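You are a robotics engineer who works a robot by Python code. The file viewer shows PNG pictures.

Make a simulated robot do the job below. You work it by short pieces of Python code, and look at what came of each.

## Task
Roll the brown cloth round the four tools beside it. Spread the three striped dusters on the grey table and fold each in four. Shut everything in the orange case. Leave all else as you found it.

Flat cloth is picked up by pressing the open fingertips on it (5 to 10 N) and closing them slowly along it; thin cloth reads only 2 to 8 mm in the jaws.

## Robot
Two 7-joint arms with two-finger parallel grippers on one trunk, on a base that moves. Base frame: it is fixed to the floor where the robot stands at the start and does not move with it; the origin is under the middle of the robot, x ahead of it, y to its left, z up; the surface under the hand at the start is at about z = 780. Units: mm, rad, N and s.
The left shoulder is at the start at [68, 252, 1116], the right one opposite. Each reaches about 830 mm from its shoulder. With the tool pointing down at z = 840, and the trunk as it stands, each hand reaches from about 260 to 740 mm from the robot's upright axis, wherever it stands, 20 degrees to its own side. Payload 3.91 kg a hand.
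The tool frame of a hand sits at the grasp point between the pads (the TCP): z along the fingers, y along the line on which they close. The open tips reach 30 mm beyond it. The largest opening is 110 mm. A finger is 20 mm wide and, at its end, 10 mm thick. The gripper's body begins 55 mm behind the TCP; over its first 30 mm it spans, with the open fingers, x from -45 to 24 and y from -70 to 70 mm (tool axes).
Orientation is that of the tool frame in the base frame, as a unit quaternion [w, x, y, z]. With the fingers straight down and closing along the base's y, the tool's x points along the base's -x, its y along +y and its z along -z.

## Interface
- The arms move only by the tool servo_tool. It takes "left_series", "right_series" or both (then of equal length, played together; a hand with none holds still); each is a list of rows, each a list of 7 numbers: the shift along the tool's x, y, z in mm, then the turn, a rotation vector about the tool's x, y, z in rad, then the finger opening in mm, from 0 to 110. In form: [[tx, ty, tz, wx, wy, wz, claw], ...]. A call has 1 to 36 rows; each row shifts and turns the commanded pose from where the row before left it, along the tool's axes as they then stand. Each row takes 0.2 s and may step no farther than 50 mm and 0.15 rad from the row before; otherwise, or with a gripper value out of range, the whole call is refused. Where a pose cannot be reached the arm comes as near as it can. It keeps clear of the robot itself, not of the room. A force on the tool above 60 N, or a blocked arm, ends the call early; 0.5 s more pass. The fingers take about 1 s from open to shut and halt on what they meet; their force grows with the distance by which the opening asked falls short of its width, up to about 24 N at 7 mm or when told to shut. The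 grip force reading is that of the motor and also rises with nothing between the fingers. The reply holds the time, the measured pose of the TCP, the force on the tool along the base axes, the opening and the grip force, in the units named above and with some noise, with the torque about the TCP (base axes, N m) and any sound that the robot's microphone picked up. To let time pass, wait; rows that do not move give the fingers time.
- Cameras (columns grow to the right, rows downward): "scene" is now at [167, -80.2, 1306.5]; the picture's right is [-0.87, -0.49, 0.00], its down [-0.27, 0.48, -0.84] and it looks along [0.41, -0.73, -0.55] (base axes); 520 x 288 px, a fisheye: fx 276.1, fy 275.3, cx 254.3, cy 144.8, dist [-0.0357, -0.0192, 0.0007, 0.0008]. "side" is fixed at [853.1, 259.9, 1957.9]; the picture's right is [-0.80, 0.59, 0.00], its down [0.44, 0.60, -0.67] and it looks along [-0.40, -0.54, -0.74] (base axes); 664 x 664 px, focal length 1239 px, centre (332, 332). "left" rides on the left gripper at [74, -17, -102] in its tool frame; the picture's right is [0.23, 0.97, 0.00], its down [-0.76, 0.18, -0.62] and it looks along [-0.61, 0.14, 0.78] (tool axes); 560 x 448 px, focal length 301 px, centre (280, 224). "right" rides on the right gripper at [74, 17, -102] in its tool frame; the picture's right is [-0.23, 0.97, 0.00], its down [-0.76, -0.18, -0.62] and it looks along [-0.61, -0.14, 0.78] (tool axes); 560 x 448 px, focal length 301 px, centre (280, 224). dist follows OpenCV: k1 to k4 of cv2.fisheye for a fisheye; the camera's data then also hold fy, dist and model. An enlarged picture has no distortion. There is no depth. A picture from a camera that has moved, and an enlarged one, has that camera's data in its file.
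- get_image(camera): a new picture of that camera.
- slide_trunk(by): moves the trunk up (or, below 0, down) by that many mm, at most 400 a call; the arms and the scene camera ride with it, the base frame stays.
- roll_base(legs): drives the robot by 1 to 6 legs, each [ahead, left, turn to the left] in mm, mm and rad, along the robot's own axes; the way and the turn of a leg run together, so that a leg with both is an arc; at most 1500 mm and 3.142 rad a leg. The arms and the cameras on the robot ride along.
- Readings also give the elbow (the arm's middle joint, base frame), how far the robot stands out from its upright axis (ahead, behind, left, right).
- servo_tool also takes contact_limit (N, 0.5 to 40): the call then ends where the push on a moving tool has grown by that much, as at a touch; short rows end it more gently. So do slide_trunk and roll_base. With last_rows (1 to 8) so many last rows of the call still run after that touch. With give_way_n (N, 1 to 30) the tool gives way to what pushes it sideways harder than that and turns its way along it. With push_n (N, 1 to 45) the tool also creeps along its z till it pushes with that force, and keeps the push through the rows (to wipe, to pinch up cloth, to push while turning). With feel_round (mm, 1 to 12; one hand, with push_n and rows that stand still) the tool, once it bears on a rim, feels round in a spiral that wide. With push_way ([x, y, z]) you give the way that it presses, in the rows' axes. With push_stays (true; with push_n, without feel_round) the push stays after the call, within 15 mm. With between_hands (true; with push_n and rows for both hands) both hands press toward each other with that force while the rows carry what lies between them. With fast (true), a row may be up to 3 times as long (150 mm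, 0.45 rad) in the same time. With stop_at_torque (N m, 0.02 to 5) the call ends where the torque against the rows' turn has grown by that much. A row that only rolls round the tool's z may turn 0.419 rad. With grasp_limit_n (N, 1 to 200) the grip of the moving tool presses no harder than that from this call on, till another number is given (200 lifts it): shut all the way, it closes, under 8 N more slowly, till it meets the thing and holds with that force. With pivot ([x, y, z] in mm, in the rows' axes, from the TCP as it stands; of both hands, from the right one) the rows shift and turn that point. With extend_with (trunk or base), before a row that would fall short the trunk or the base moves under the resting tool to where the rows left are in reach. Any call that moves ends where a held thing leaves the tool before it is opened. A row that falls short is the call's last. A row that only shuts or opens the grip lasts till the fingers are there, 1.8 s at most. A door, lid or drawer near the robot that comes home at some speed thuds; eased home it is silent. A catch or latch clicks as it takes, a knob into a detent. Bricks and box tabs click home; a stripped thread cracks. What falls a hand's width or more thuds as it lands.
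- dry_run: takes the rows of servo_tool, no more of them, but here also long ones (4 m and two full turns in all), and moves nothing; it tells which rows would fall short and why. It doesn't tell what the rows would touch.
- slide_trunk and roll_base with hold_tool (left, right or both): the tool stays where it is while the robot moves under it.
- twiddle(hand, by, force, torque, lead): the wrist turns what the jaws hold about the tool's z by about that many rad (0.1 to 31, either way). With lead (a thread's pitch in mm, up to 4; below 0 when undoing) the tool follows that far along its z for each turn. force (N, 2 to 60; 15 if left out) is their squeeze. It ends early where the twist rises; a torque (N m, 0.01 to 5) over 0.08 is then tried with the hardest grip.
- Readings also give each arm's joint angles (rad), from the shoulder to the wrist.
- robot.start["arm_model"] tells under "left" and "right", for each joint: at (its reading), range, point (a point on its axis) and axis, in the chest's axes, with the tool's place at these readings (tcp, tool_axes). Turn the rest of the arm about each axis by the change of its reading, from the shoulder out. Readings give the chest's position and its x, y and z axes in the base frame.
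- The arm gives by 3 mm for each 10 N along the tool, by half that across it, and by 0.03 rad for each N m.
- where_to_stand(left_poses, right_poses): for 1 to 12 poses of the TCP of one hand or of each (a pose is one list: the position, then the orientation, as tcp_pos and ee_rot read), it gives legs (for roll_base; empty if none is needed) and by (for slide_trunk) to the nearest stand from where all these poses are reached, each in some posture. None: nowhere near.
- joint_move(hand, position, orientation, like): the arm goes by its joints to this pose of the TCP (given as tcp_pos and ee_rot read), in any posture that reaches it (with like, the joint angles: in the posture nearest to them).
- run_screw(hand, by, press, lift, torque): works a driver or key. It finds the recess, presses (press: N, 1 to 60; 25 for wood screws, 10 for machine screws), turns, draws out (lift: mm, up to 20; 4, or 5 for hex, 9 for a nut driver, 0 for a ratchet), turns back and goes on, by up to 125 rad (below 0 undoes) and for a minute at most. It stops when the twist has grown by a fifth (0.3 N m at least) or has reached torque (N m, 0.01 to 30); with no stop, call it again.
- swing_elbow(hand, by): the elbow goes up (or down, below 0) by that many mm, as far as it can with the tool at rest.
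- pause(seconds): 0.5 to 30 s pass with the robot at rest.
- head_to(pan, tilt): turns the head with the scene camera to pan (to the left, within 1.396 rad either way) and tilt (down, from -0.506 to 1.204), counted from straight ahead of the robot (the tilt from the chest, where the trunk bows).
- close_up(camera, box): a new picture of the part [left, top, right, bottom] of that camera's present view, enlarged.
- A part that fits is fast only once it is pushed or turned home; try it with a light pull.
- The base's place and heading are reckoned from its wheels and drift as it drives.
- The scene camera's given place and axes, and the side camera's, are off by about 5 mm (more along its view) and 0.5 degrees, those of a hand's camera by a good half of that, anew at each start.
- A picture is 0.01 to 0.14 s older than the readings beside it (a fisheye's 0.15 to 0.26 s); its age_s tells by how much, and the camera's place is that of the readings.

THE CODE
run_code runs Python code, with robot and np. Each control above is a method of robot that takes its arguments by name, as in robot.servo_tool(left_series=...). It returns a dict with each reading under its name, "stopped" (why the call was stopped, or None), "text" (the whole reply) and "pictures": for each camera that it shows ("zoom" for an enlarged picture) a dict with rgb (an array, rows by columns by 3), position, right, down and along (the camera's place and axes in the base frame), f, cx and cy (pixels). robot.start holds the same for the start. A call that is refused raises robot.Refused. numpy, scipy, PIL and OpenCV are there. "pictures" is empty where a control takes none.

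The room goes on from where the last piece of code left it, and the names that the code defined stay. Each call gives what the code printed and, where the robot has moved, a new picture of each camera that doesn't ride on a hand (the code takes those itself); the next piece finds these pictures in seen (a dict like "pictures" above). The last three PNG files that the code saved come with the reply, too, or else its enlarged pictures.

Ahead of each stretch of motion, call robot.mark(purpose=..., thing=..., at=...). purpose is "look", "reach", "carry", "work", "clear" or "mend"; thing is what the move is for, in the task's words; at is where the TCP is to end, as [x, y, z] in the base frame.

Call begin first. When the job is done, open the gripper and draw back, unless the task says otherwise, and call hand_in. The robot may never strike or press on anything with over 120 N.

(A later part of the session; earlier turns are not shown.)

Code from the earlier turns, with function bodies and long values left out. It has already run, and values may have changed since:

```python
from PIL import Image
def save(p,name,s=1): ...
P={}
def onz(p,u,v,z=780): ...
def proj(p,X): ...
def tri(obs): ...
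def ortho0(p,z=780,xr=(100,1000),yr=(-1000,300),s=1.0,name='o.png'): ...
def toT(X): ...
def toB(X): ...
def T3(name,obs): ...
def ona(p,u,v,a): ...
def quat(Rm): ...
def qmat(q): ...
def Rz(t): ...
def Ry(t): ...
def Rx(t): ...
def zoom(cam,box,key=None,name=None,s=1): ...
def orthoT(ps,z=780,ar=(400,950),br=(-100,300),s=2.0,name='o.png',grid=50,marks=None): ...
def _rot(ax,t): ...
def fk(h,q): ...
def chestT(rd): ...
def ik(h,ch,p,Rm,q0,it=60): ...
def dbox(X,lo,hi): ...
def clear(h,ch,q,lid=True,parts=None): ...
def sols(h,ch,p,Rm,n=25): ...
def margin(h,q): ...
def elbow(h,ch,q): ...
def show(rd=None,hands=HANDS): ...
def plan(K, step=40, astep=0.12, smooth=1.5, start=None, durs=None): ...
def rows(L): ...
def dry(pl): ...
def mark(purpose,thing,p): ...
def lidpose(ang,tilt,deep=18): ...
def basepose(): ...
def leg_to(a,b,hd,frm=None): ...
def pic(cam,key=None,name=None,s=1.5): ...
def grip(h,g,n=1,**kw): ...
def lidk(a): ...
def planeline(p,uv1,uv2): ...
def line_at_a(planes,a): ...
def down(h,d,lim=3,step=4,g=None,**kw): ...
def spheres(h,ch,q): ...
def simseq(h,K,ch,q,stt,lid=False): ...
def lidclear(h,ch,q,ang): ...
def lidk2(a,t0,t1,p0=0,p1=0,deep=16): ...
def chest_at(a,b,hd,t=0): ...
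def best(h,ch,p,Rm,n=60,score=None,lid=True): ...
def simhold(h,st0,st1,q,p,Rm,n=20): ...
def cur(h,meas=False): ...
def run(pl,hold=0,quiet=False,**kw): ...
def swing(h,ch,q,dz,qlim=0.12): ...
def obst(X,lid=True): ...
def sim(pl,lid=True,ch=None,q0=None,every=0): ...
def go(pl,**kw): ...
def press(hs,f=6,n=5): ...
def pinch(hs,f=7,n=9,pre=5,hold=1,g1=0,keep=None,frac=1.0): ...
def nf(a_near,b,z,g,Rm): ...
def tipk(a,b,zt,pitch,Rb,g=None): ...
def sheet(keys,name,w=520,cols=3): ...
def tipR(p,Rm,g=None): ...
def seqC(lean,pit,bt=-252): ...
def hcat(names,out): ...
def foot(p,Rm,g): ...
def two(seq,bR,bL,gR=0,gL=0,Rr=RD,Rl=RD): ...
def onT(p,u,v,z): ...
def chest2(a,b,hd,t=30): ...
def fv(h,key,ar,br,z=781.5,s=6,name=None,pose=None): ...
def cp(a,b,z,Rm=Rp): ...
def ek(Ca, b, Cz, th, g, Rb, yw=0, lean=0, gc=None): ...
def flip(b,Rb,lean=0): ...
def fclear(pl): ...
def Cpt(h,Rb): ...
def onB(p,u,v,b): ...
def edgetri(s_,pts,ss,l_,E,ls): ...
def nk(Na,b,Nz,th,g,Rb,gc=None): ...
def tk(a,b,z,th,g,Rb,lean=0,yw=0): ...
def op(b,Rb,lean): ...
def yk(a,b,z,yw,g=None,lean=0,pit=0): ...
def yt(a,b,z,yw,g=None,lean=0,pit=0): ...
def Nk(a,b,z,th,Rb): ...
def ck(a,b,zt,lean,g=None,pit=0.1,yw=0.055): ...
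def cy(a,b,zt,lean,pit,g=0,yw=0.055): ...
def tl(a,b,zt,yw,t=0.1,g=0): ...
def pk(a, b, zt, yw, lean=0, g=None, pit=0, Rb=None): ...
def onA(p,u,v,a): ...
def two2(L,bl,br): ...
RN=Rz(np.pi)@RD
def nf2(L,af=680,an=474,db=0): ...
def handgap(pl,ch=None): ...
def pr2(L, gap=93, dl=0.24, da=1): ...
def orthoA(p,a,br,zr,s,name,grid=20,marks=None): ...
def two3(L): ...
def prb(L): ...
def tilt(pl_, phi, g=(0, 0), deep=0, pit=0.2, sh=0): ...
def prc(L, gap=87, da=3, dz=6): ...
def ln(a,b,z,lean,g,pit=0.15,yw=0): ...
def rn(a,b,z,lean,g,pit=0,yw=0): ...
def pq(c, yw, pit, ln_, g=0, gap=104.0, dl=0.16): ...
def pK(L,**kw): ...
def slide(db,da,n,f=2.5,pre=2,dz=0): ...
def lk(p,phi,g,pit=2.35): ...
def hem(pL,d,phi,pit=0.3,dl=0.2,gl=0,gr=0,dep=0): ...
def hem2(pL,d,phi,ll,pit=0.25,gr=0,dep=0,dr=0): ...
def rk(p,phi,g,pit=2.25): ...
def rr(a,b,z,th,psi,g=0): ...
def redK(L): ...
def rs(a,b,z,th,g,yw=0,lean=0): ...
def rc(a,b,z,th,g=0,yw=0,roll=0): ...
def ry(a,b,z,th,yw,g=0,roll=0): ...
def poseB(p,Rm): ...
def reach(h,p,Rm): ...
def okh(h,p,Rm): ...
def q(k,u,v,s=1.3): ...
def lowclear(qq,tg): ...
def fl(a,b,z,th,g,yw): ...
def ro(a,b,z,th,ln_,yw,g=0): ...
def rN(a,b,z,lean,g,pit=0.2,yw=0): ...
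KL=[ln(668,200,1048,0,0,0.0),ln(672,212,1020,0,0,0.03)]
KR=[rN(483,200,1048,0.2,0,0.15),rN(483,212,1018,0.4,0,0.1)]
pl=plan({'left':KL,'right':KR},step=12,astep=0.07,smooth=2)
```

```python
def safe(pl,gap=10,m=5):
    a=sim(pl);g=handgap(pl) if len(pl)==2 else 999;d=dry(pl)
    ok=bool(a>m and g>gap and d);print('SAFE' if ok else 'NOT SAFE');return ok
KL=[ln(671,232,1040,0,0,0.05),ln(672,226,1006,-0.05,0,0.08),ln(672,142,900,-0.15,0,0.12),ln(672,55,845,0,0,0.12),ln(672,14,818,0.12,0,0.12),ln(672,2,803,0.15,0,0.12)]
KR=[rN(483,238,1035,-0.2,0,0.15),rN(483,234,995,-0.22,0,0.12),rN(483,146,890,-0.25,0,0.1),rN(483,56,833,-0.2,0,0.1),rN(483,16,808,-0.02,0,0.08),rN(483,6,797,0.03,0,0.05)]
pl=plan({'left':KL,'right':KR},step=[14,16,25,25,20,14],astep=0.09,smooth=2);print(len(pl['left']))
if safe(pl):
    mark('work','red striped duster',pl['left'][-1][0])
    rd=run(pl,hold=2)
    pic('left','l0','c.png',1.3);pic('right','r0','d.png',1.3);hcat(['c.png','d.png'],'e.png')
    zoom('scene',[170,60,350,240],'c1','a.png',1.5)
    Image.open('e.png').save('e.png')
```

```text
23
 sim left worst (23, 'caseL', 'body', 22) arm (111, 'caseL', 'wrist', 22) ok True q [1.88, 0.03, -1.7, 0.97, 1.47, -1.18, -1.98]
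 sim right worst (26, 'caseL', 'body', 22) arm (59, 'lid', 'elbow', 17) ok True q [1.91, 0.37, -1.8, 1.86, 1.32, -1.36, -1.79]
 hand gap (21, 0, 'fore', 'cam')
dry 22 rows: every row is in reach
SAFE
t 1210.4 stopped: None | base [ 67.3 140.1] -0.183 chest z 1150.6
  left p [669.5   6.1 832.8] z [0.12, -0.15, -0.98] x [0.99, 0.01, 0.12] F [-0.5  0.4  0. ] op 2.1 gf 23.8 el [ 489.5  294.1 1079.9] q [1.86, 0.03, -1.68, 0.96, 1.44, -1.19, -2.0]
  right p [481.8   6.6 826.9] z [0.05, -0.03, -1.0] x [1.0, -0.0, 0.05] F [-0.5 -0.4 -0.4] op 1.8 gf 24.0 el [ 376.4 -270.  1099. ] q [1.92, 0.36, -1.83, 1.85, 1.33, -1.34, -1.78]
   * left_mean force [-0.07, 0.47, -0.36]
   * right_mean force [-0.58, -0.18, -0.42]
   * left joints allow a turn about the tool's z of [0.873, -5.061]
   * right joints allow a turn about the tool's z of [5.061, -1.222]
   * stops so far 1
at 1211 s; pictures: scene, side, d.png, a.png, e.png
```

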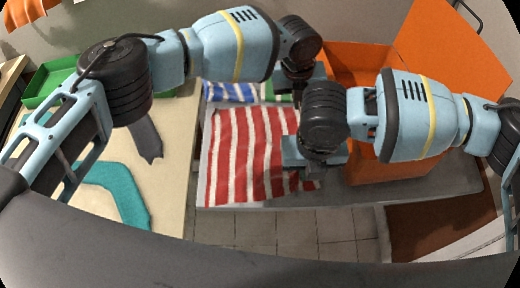

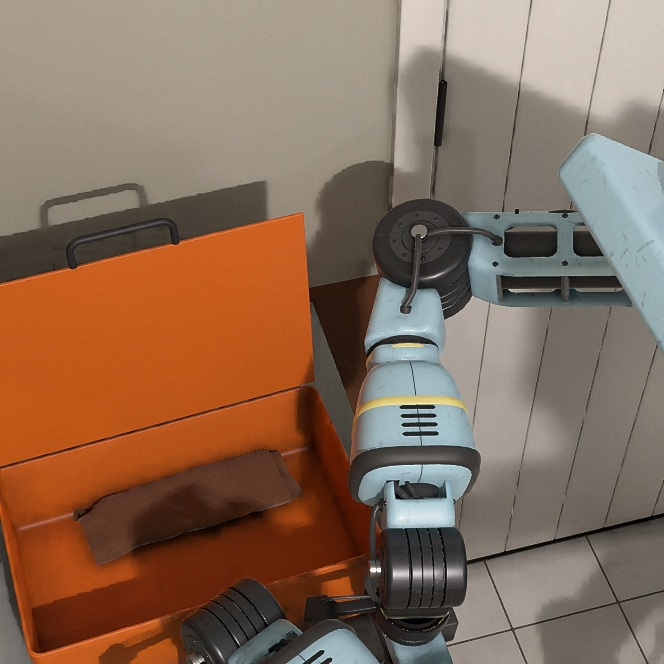

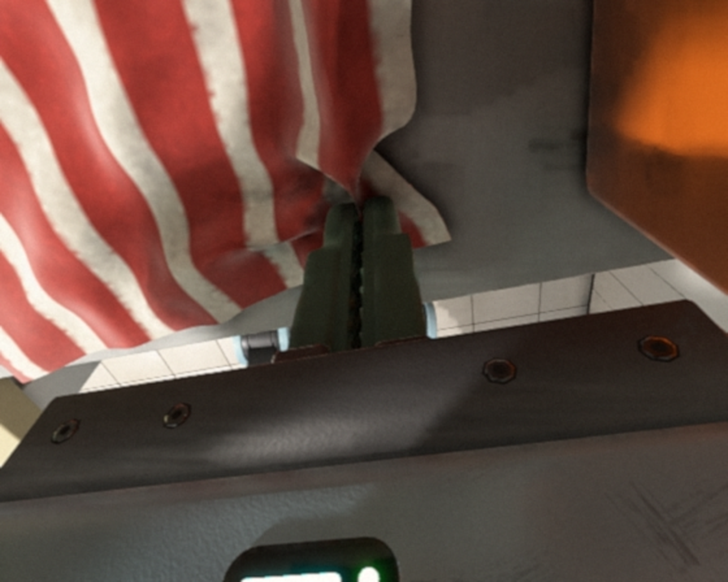

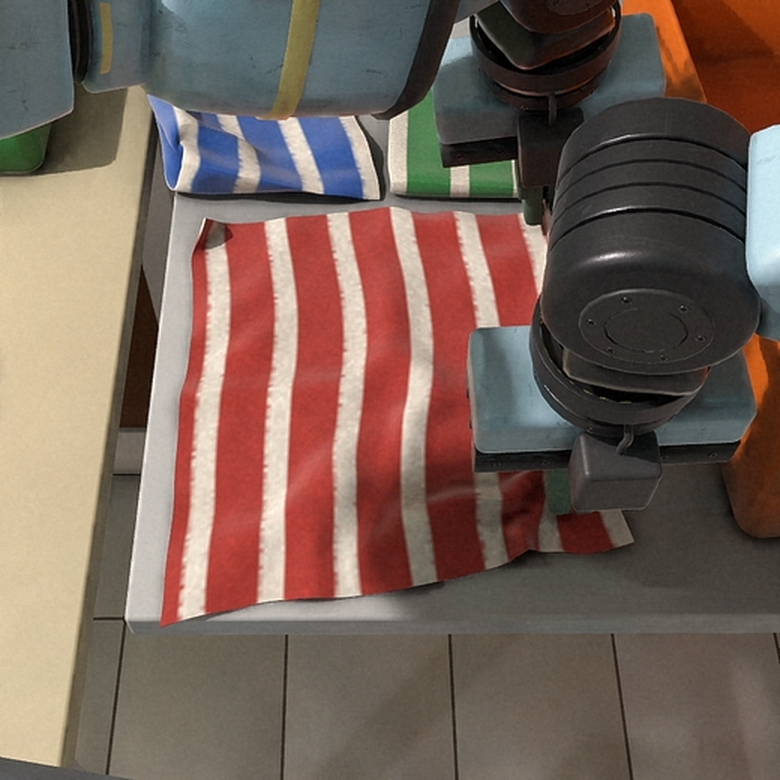

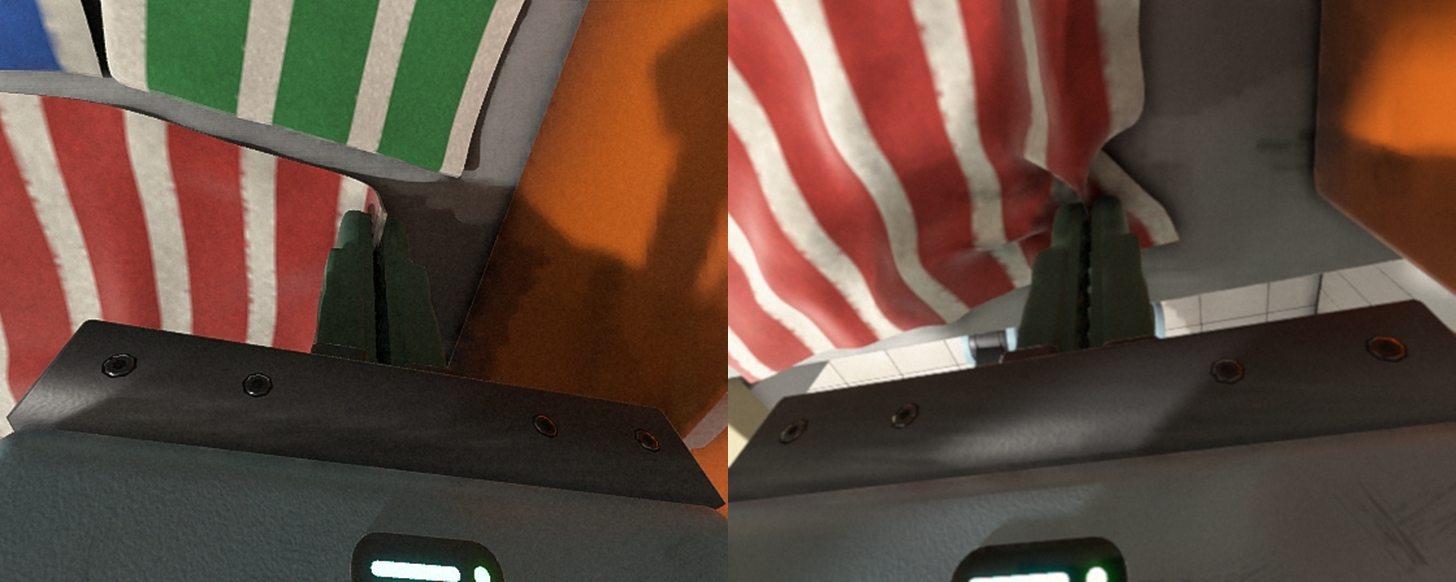

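```python
KL=[ln(672,-2,795,0.17,12,0.12),ln(672,-8,800,0.22,26,0.12),ln(672,-16,832,0.22,30,0.12),ln(670,20,880,0.12,34,0.08),ln(668,75,885,0,34,0.0)]
KR=[rN(483,2,789,0.05,14,0.05),rN(482,-6,790,0.1,44,0.05),rN(478,-10,828,0.1,48,0.05),rN(462,22,878,0.05,40,0.05),rN(452,75,885,0,34,0.05)]
pl=plan({'left':KL,'right':KR},step=[6,6,16,28,28],astep=0.09,smooth=1.5,durs=[2,2,0,0,0]);print(len(pl['left']))
if safe(pl):
    mark('clear','red striped duster',pl['left'][-1][0])
    rd=run(pl,hold=3)
    pic('left','l0','c.png',1.3);pic('right','r0','d.png',1.3);hcat(['c.png','d.png'],'e.png')
    zoom('scene',[170,60,350,240],'c1','a.png',1.5)
    Image.open('e.png').save('e.png')
```

```text
13
 sim left worst (19, 'caseL', 'body', 3) arm (105, 'caseL', 'wrist', 3) ok True q [2.0, 0.16, -1.64, 1.07, 1.58, -1.49, -2.04]
 sim right worst (20, 'caseL', 'body', 5) arm (59, 'lid', 'elbow', 7) ok True q [2.04, 0.23, -1.69, 1.93, 1.49, -1.45, -1.61]
 hand gap (32, 3, 'body', 'cam')
dry 12 rows: every row is in reach
SAFE
t 1213.7 stopped: None | base [ 67.3 140.1] -0.183 chest z 1150.3
  left p [667.7  75.4 915.1] z [0.0, 0.0, -1.0] x [1.0, 0.0, 0.0] F [-0.9 -0.2 -0.7] op 32.9 gf 0.1 el [ 503.7  335.7 1132. ] q [2.01, 0.16, -1.66, 1.08, 1.6, -1.48, -2.04]
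  right p [449.9  74.9 915.3] z [0.05, -0.0, -1.0] x [1.0, 0.0, 0.05] F [-0.7 -0.3 -0.3] op 35.0 gf 0.1 el [ 396.8 -228.1 1138.9] q [2.04, 0.23, -1.69, 1.94, 1.48, -1.46, -1.61]
   * left_mean force [-0.95, 0.54, -0.63]
   * right_mean force [-0.76, -0.08, -0.23]
   * left joints allow a turn about the tool's z of [0.873, -5.061]
   * right joints allow a turn about the tool's z of [4.712, -1.396]
   * stops so far 1
at 1214 s; pictures: scene, side, d.png, a.png, e.png
```

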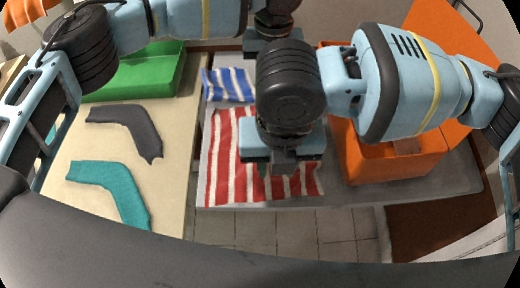

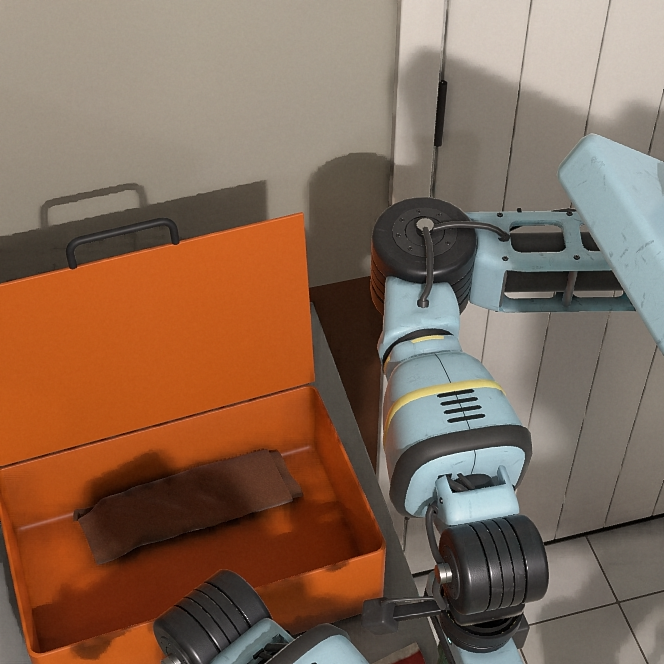

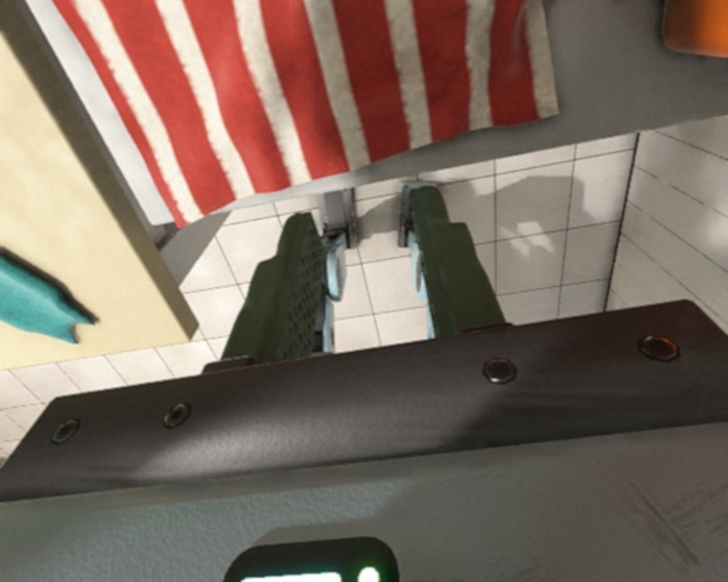

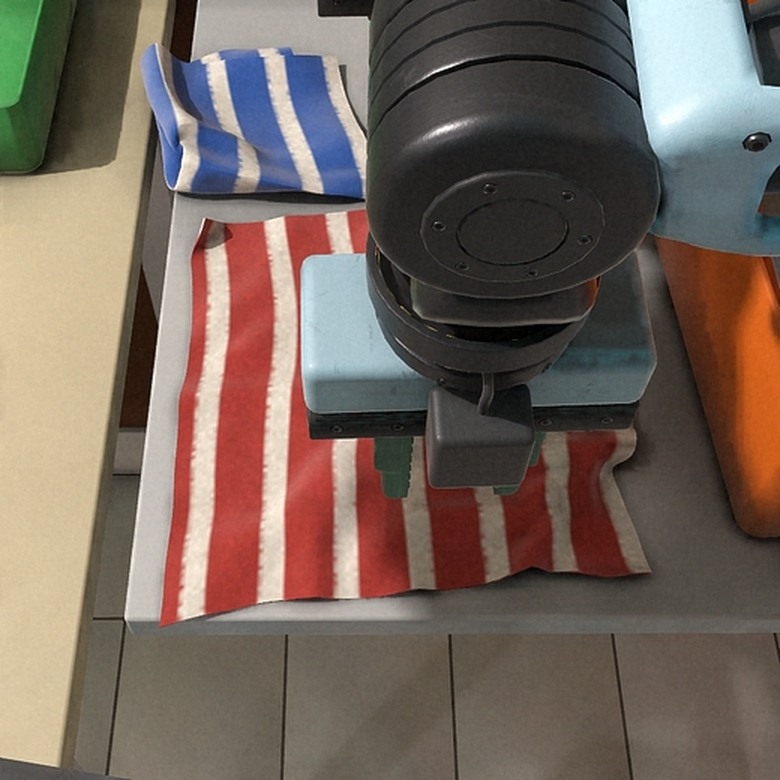

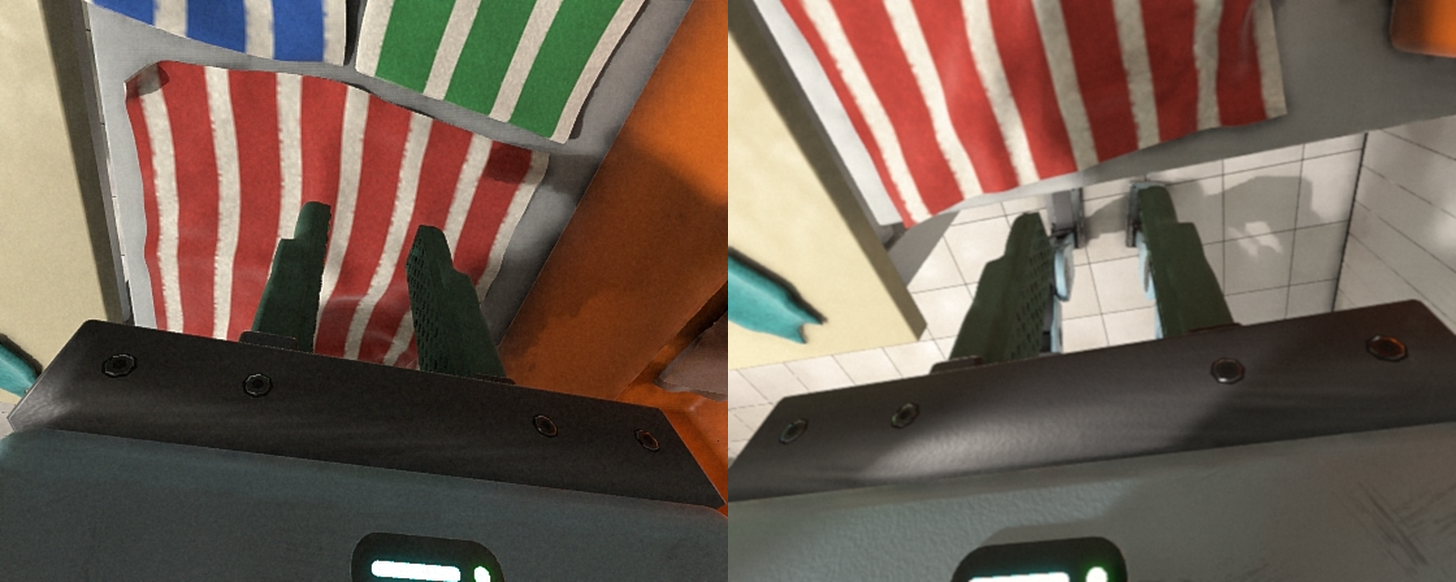

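```python
orthoT(P['l0'],782,(560,860),(-80,260),2.5,'c.png',20)
orthoT(P['r0'],782,(400,620),(-80,260),2.5,'d.png',20)
orthoT(P['c1'],782,(400,720),(-80,260),2.5,'a.png',20)
```

```text
at 1214 s; pictures: c.png, d.png, a.png
```

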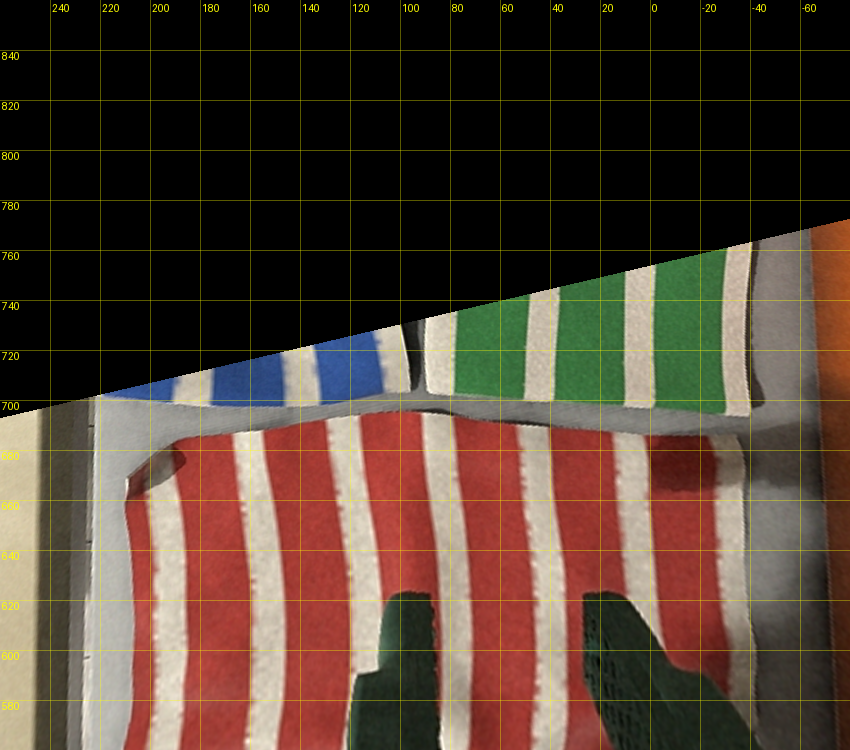

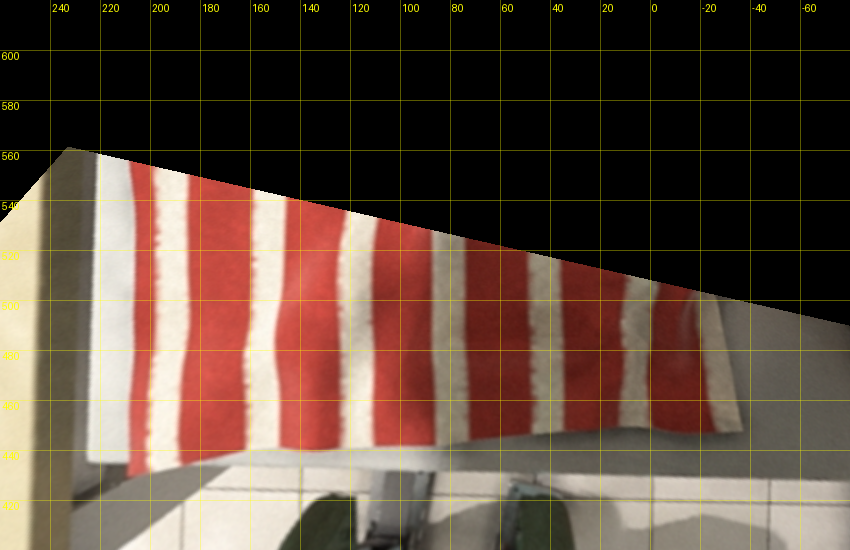

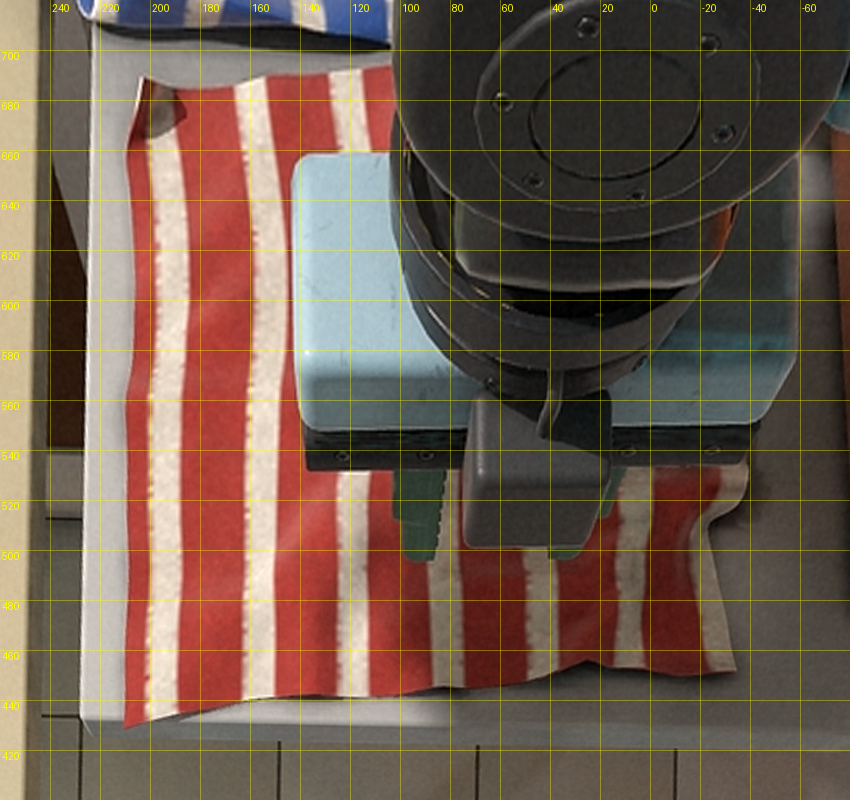

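```python
zoom('left',[70,20,170,100],'l1','c.png',1.2)
zoom('scene',[200,90,240,130],'c2','a.png',1.2)
```

```text
at 1214 s; pictures: c.png, a.png
```

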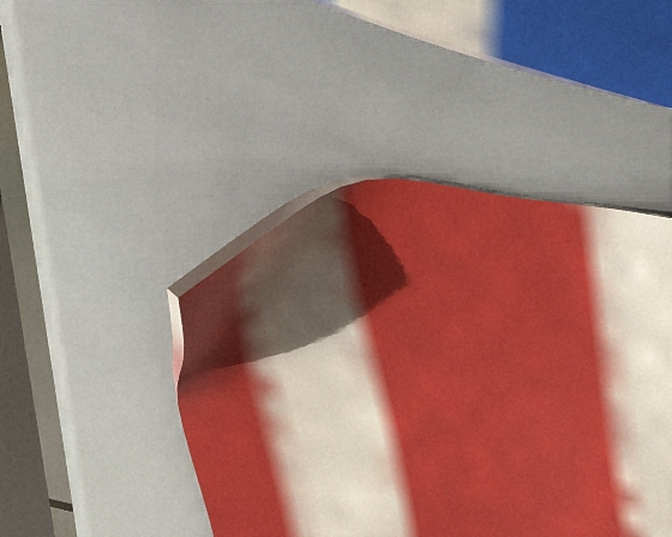

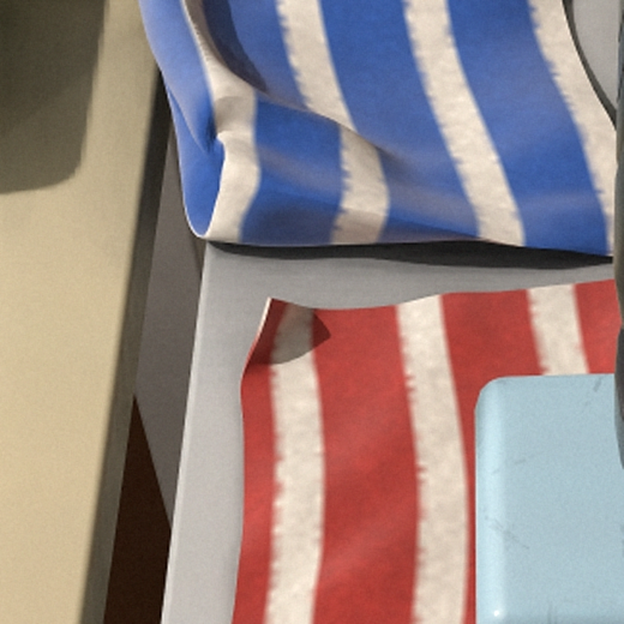

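```python
KL=[ln(650,166,812,0,34,0),ln(653,170,784,0,34,0),ln(670,182,781,0,34,0),ln(676,185,779.5,0,34,0),ln(676,185,779.5,0,34,0),ln(674,175,812,0,34,0),ln(674,92,815,0,34,0),ln(674,85,795,0,34,0)]
KR=[rN(455,80,860,0,34,0.03),rN(456,82,848,0,34,0.02),rN(457,83,840,0,34,0.0),rN(458,84,834,0,34,0),rN(458,84,830,0,34,0),rN(459,85,820,0,34,0),rN(460,86,805,0,34,0),rN(460,86,795,0,34,0)]
pl=plan({'left':KL,'right':KR},step=[30,12,8,5,5,16,30,12],astep=0.09,smooth=1,durs=[0,0,0,0,1.5,0,0,0]);print(len(pl['left']))
if safe(pl,m=-1):
    mark('work','red striped duster',pl['left'][-1][0])
    rd=run(pl,hold=2)
    pic('left','l0');pic('right','r0')
    orthoT(P['l0'],782,(620,760),(0,240),3.5,'c.png',10)
    orthoT(P['r0'],782,(410,550),(0,240),3.5,'d.png',10)
    zoom('scene',[170,60,350,240],'c1','a.png',1.5)
```

```text
21
 sim left worst (83, 'table', 'body', 12) arm (142, 'caseL', 'wrist', 20) ok True q [1.87, 0.13, -1.72, 0.98, 1.53, -1.35, -2.1]
 sim right worst (76, 'lid', 'elbow', 0) arm (76, 'lid', 'elbow', 0) ok True q [1.89, 0.17, -1.8, 1.77, 1.38, -1.36, -1.68]
 hand gap (50, 20, 'fore', 'wrist')
dry 20 rows: every row is in reach
SAFE
t 1218.2 stopped: None | base [ 67.3 140.1] -0.183 chest z 1151.1
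  left p [673.6  85.5 825.2] z [0.0, 0.0, -1.0] x [1.0, 0.0, 0.0] F [-0.7 -0.1 -0.1] op 32.9 gf 0.0 el [ 497.2  330.  1083. ] q [1.86, 0.14, -1.7, 0.98, 1.51, -1.35, -2.09]
  right p [459.8  86.1 824.6] z [0.0, 0.0, -1.0] x [1.0, 0.01, 0.0] F [-0.7 -0.1 -0.2] op 35.0 gf 0.0 el [ 397.6 -207.3 1086.9] q [1.88, 0.17, -1.8, 1.77, 1.37, -1.35, -1.68]
   * left_mean force [-0.61, 0.27, -0.29]
   * right_mean force [-0.64, 0.07, -0.21]
   * left joints allow a turn about the tool's z of [0.873, -5.061]
   * right joints allow a turn about the tool's z of [5.061, -1.222]
   * stops so far 1
at 1218 s; pictures: scene, side, c.png, d.png, a.png
```

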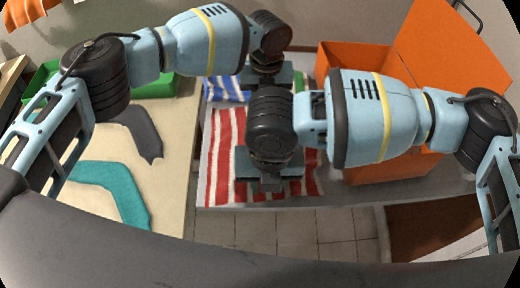

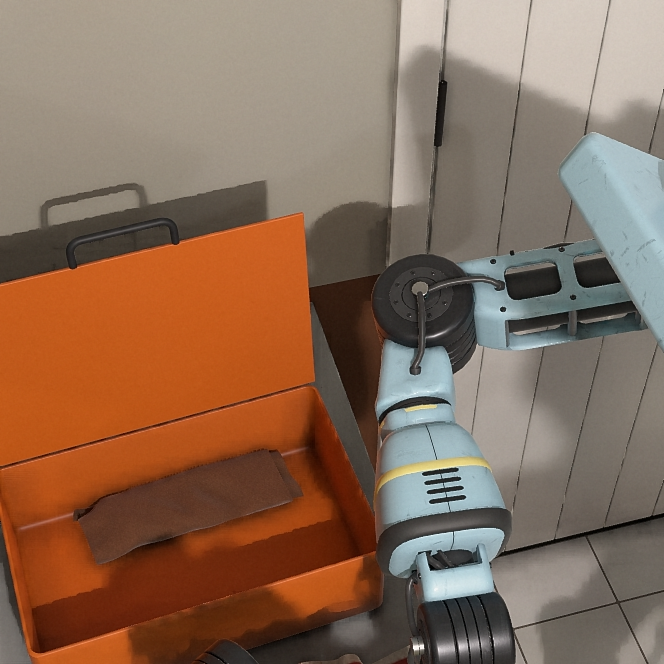

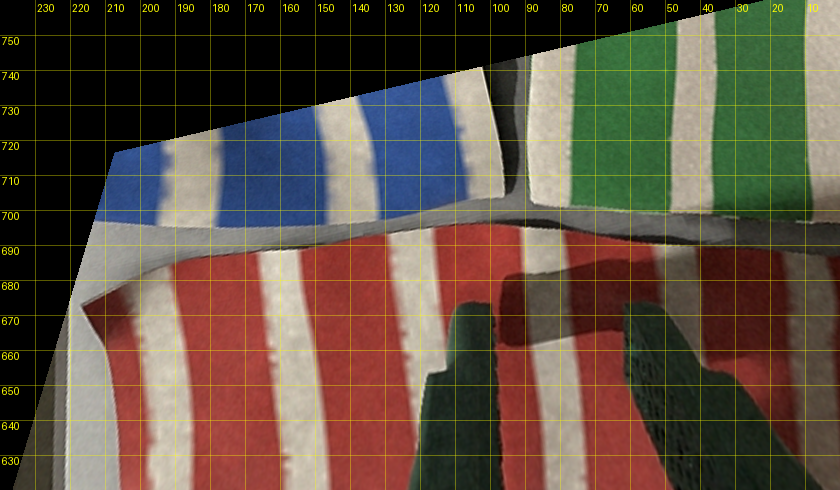

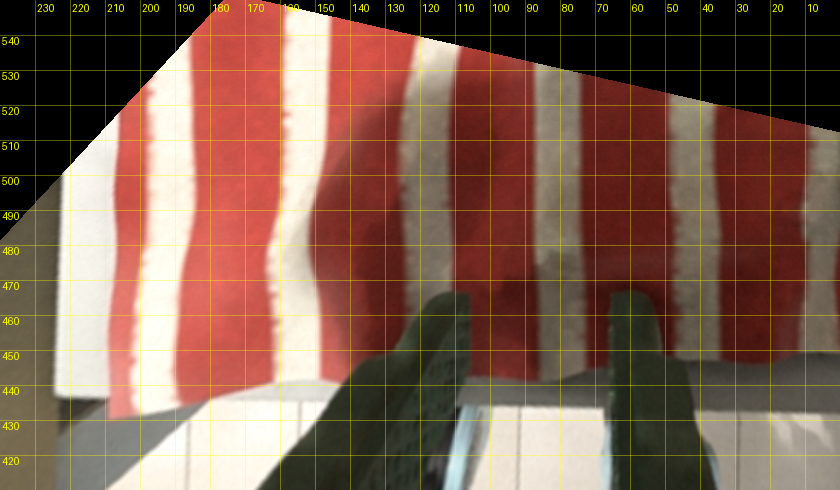

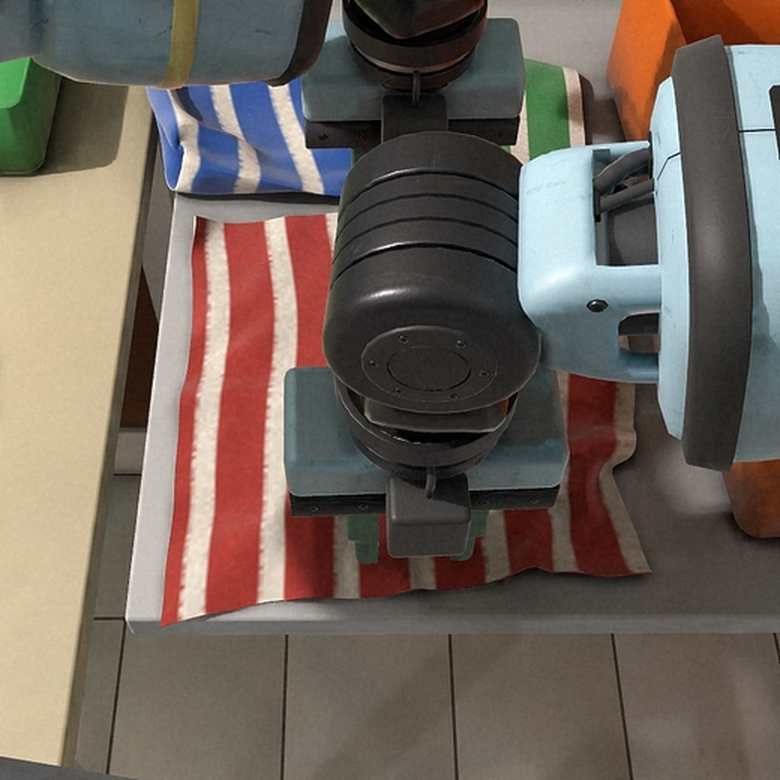

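```python
aL,aR=680,457
pl0=plan({'left':[ln(aL,89.5,782,0,34,0)],'right':[rN(aR,86.5,782,0,34,0)]},step=7,smooth=1)
W=[(45,885,0),(8,920,0),(-12,910,0.1),(-33,904,0.17),(-29,888,0.28),(1,875,0.36),(44,864,0.45)]
KL=[ln(672,b,z,l,0,0.15) for b,z,l in W]+[ln(672,b,z,l,0,0.15) for b,z,l in [(84,838,0.62),(116,804,0.8),(128,794,0.86)]]
KR=[rN(453,b,z,l,0,0.05) for b,z,l in W]+[rN(453,b,z,l,0,0.05) for b,z,l in [(78,834,0.45),(109,803,0.49),(119,795,0.49)]]
plt_=plan({'left':[pl0['left'][-1]]+KL,'right':[pl0['right'][-1]]+KR},step=25,astep=0.09,smooth=1.5)
sim(plt_,every=3);handgap(plt_);dry(plt_)
```

```text
left 0 True [673.6  85.5 825.2] el [ 496.9  329.5 1082.9] [1.86, 0.14, -1.7, 0.98, 1.51, -1.35, -2.1] (87, 'caseL', 'body')
    left 3 True [675.5  73.3 849.3] el [ 498.8  326.8 1097. ] [1.91, 0.13, -1.7, 1.03, 1.49, -1.36, -2.04] (78, 'caseL', 'body')
    left 6 True [667.9  41.5 915.9] el [ 499.8  314.5 1134.7] [2.02, 0.09, -1.68, 1.11, 1.47, -1.41, -1.93] (91, 'caseL', 'body')
    left 9 True [667.5 -10.2 940.1] el [ 491.4  278.7 1140.2] [2.03, -0.02, -1.63, 0.97, 1.5, -1.38, -1.95] (103, 'caseL', 'body')
    left 12 True [667.5   0.9 907.4] el [ 501.4  337.7 1107.5] [1.93, 0.16, -1.58, 1.18, 1.46, -1.14, -1.91] (87, 'caseL', 'body')
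    left 15 True [667.5  70.5 881.9] el [ 493.9  431.4 1078.9] [1.82, 0.44, -1.55, 1.43, 1.45, -0.96, -1.95] (119, 'table', 'body')
    left 18 True [667.5 127.8 834.6] el [ 459.4  500.2 1030.7] [1.61, 0.65, -1.45, 1.49, 1.6, -0.7, -2.24] (53, 'table', 'body')
    left 20 True [667.5 150.5 813.4] el [ 440.5  518.  1007.6] [1.49, 0.7, -1.37, 1.46, 1.76, -0.63, -2.47] (23, 'table', 'body')
 sim left worst (23, 'table', 'body', 20) arm (104, 'cream', 'wrist', 20) ok True q [1.49, 0.7, -1.37, 1.46, 1.76, -0.63, -2.47]
    right 0 True [459.8  86.1 824.6] el [ 397.7 -207.8 1086.7] [1.88, 0.17, -1.8, 1.77, 1.37, -1.35, -1.68] (86, 'lid', 'elbow')
    right 3 True [455.   71.4 849.4] el [ 394.8 -225.4 1102.4] [1.93, 0.22, -1.78, 1.86, 1.39, -1.38, -1.66] (75, 'lid', 'elbow')
    right 6 True [451.7  41.4 916.2] el [ 384.1 -259.5 1142.9] [2.04, 0.33, -1.7, 1.99, 1.48, -1.45, -1.66] (63, 'lid', 'elbow')
    right 9 True [451.5 -10.1 940.4] el [ 367.9 -289.4 1165.1] [2.11, 0.43, -1.7, 2.04, 1.53, -1.54, -1.71] (67, 'lid', 'elbow')
    right 12 True [451.5   1.  907.7] el [ 394.2 -233.2 1159.6] [2.1, 0.24, -1.81, 1.94, 1.49, -1.66, -1.63] (77, 'lid', 'elbow')
    right 15 True [451.5  67.4 881.7] el [ 412.9 -144.6 1140.8] [2.05, -0.03, -1.86, 1.73, 1.5, -1.73, -1.58] (126, 'table', 'body')
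    right 18 True [451.5 114.6 837.9] el [ 410.2  -87.3 1109.1] [1.96, -0.2, -1.92, 1.52, 1.46, -1.71, -1.58] (80, 'table', 'body')
    right 20 True [451.5 133.1 821.4] el [ 405.5  -64.6 1096.7] [1.92, -0.27, -1.94, 1.43, 1.45, -1.71, -1.6] (62, 'table', 'body')
 sim right worst (62, 'table', 'body', 20) arm (63, 'lid', 'elbow', 6) ok True q [1.92, -0.27, -1.94, 1.43, 1.45, -1.71, -1.6]
 hand gap (47, 9, 'fore', 'wrist')
dry 20 rows: every row is in reach
at 1218 s; pictures: scene, side
```

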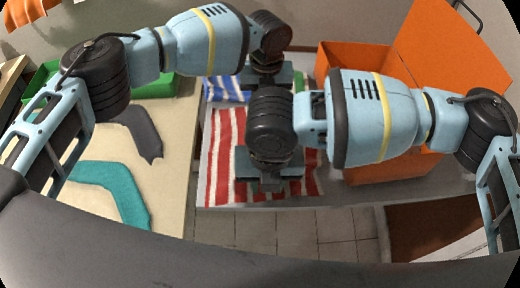

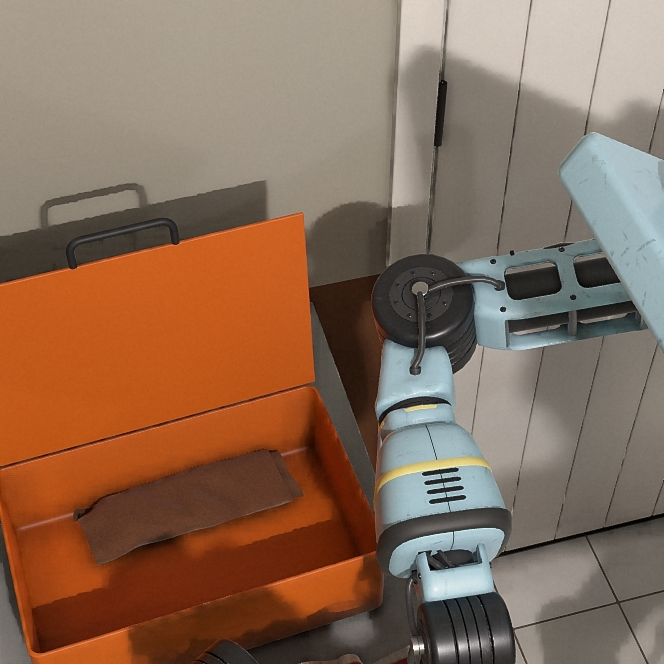

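```python
mark('reach','red striped duster',(aL,89.5,812))
rd=run(pl0,quiet=True)
rd=pinch(['left','right'],f=6,n=7,pre=3)
pic('left','l0','c.png',1.3);pic('right','r0','d.png',1.3);hcat(['c.png','d.png'],'e.png')
```

```text
t 1223.1 stopped: None | base [ 67.3 140.1] -0.183 chest z 1151.0
  left p [679.7  88.9 808.4] z [0.0, -0.0, -1.0] x [1.0, -0.0, 0.0] F [-1.2  1.   5.3] op 2.3 gf 24.0 el [ 494.   324.4 1072. ] q [1.83, 0.12, -1.69, 0.92, 1.5, -1.33, -2.14]
  right p [456.4  87.5 810. ] z [0.0, 0.0, -1.0] x [1.0, -0.01, 0.0] F [-0.6 -1.1  7.2] op 2.3 gf 23.5 el [ 396.6 -205.6 1077.1] q [1.85, 0.16, -1.82, 1.76, 1.34, -1.34, -1.67]
   * left_mean force [-0.93, 0.95, 5.35]
   * right_mean force [-0.45, 0.24, 5.62]
   * left joints allow a turn about the tool's z of [0.873, -5.061]
   * right joints allow a turn about the tool's z of [5.061, -1.222]
   * stops so far 1
at 1223 s; pictures: scene, side, c.png, d.png, e.png
```

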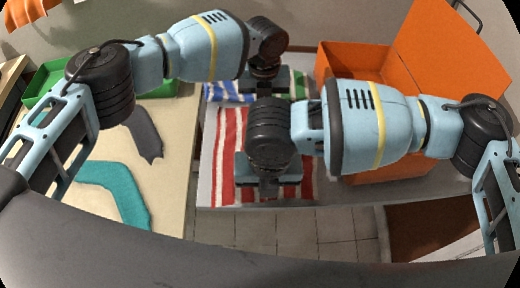

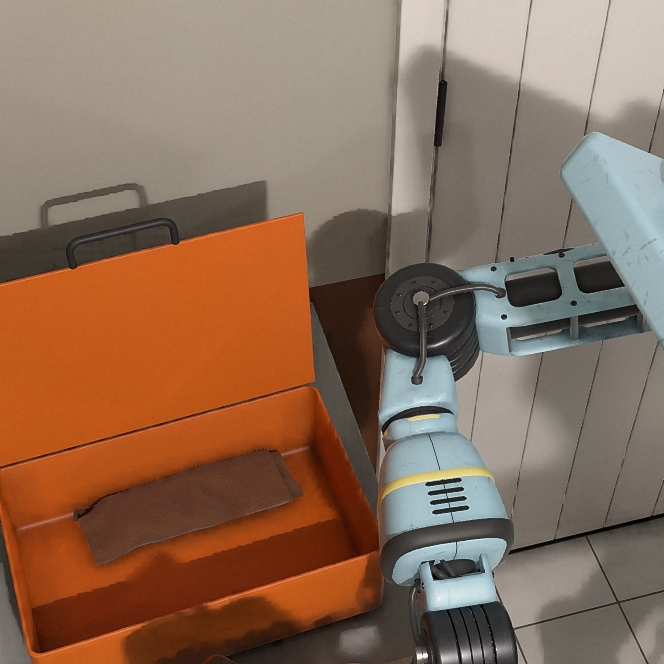

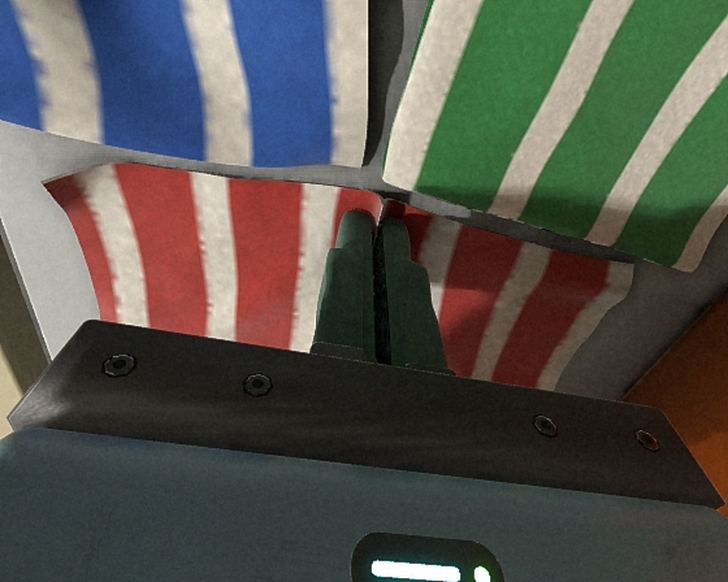

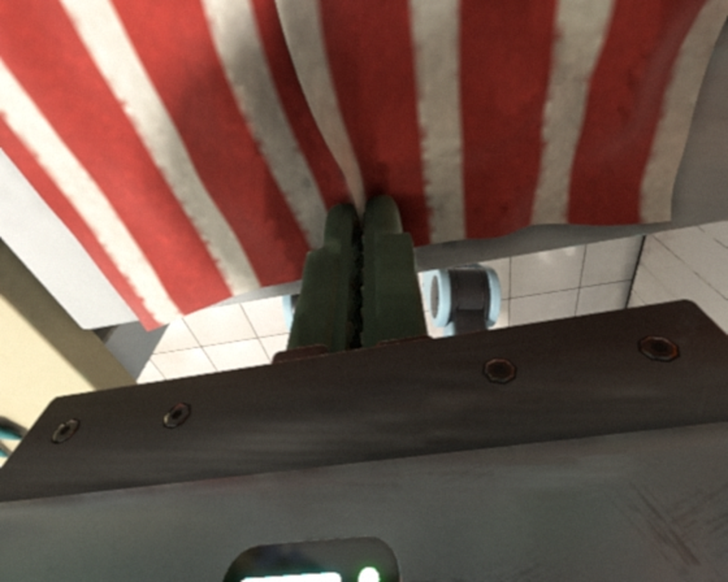

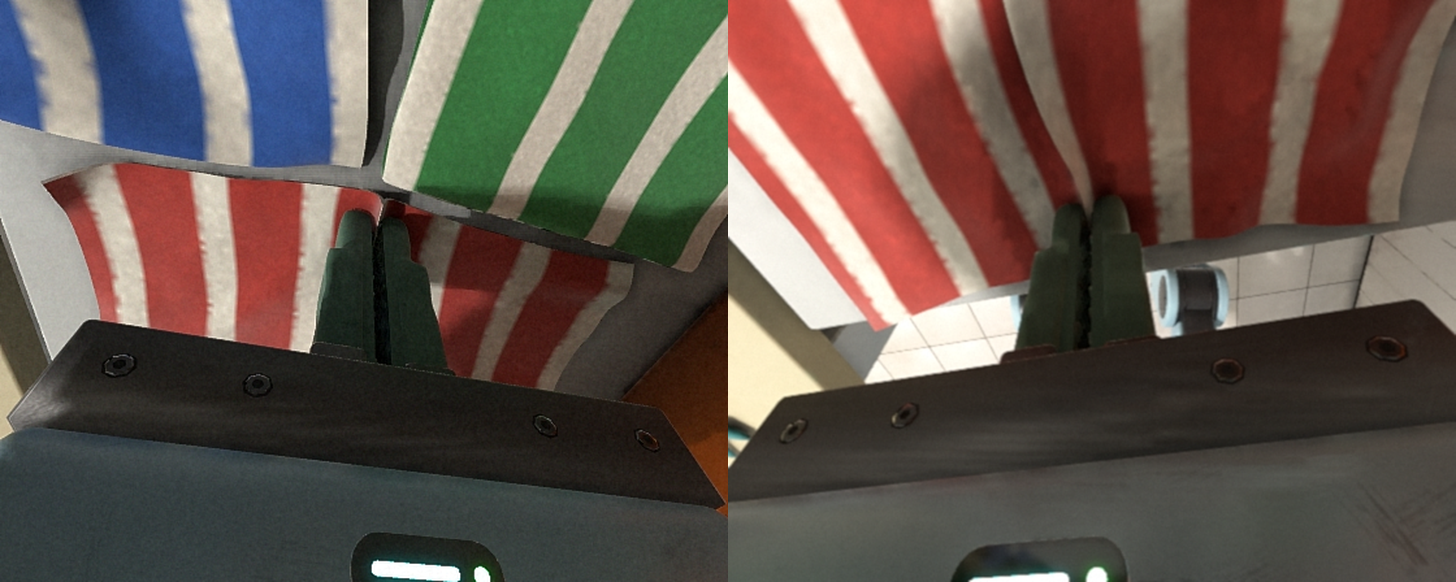

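```python
KL=[ln(677,82,815,0,0,0.03),ln(674,45,885,0,0,0.1),ln(673,8,920,0,0,0.12),ln(673,-12,915,0.1,0,0.12)]
KR=[rN(455,81,815,0,0,0.02),rN(453,45,885,0,0,0.05),rN(452,8,920,0,0,0.05),rN(452,-12,915,0.1,0,0.05)]
pl=plan({'left':KL,'right':KR},step=[14,20,18,10],astep=0.09,smooth=1.5)
if safe(pl):
    mark('work','red striped duster',pl['left'][-1][0])
    rd=run(pl,hold=3)
    pic('left','l0','c.png',1.3);pic('right','r0','d.png',1.3);hcat(['c.png','d.png'],'e.png')
    zoom('scene',[240,90,370,220],'c1','a.png',1.5);Image.open('e.png').save('e.png')
```

```text
sim left worst (81, 'table', 'body', 0) arm (134, 'caseL', 'wrist', 0) ok True q [2.02, -0.03, -1.6, 0.93, 1.52, -1.4, -1.99]
 sim right worst (63, 'lid', 'elbow', 8) arm (63, 'lid', 'elbow', 8) ok True q [2.12, 0.43, -1.69, 2.04, 1.54, -1.55, -1.71]
 hand gap (51, 11, 'fore', 'wrist')
dry 13 rows: every row is in reach
SAFE
t 1226.4 stopped: None | base [ 67.3 140.1] -0.183 chest z 1149.7
  left p [670.7  -8.5 943.4] z [0.11, -0.1, -0.99] x [0.99, 0.01, 0.11] F [-0.4  0.6 -0.5] op 2.3 gf 23.7 el [ 491.3  275.4 1136. ] q [2.02, -0.03, -1.58, 0.92, 1.51, -1.42, -2.0]
  right p [452.2  -9.6 944.7] z [0.04, -0.1, -0.99] x [1.0, 0.01, 0.04] F [-0.5 -0.1 -0.4] op 2.3 gf 23.5 el [ 369.1 -287.6 1164. ] q [2.12, 0.43, -1.68, 2.04, 1.55, -1.57, -1.72]
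   * left_mean force [-0.44, 0.59, -0.43]
   * right_mean force [-0.62, 0.01, -0.5]
   * left joints allow a turn about the tool's z of [0.873, -5.061]
   * right joints allow a turn about the tool's z of [4.712, -1.222]
   * stops so far 1
at 1227 s; pictures: scene, side, d.png, a.png, e.png
```

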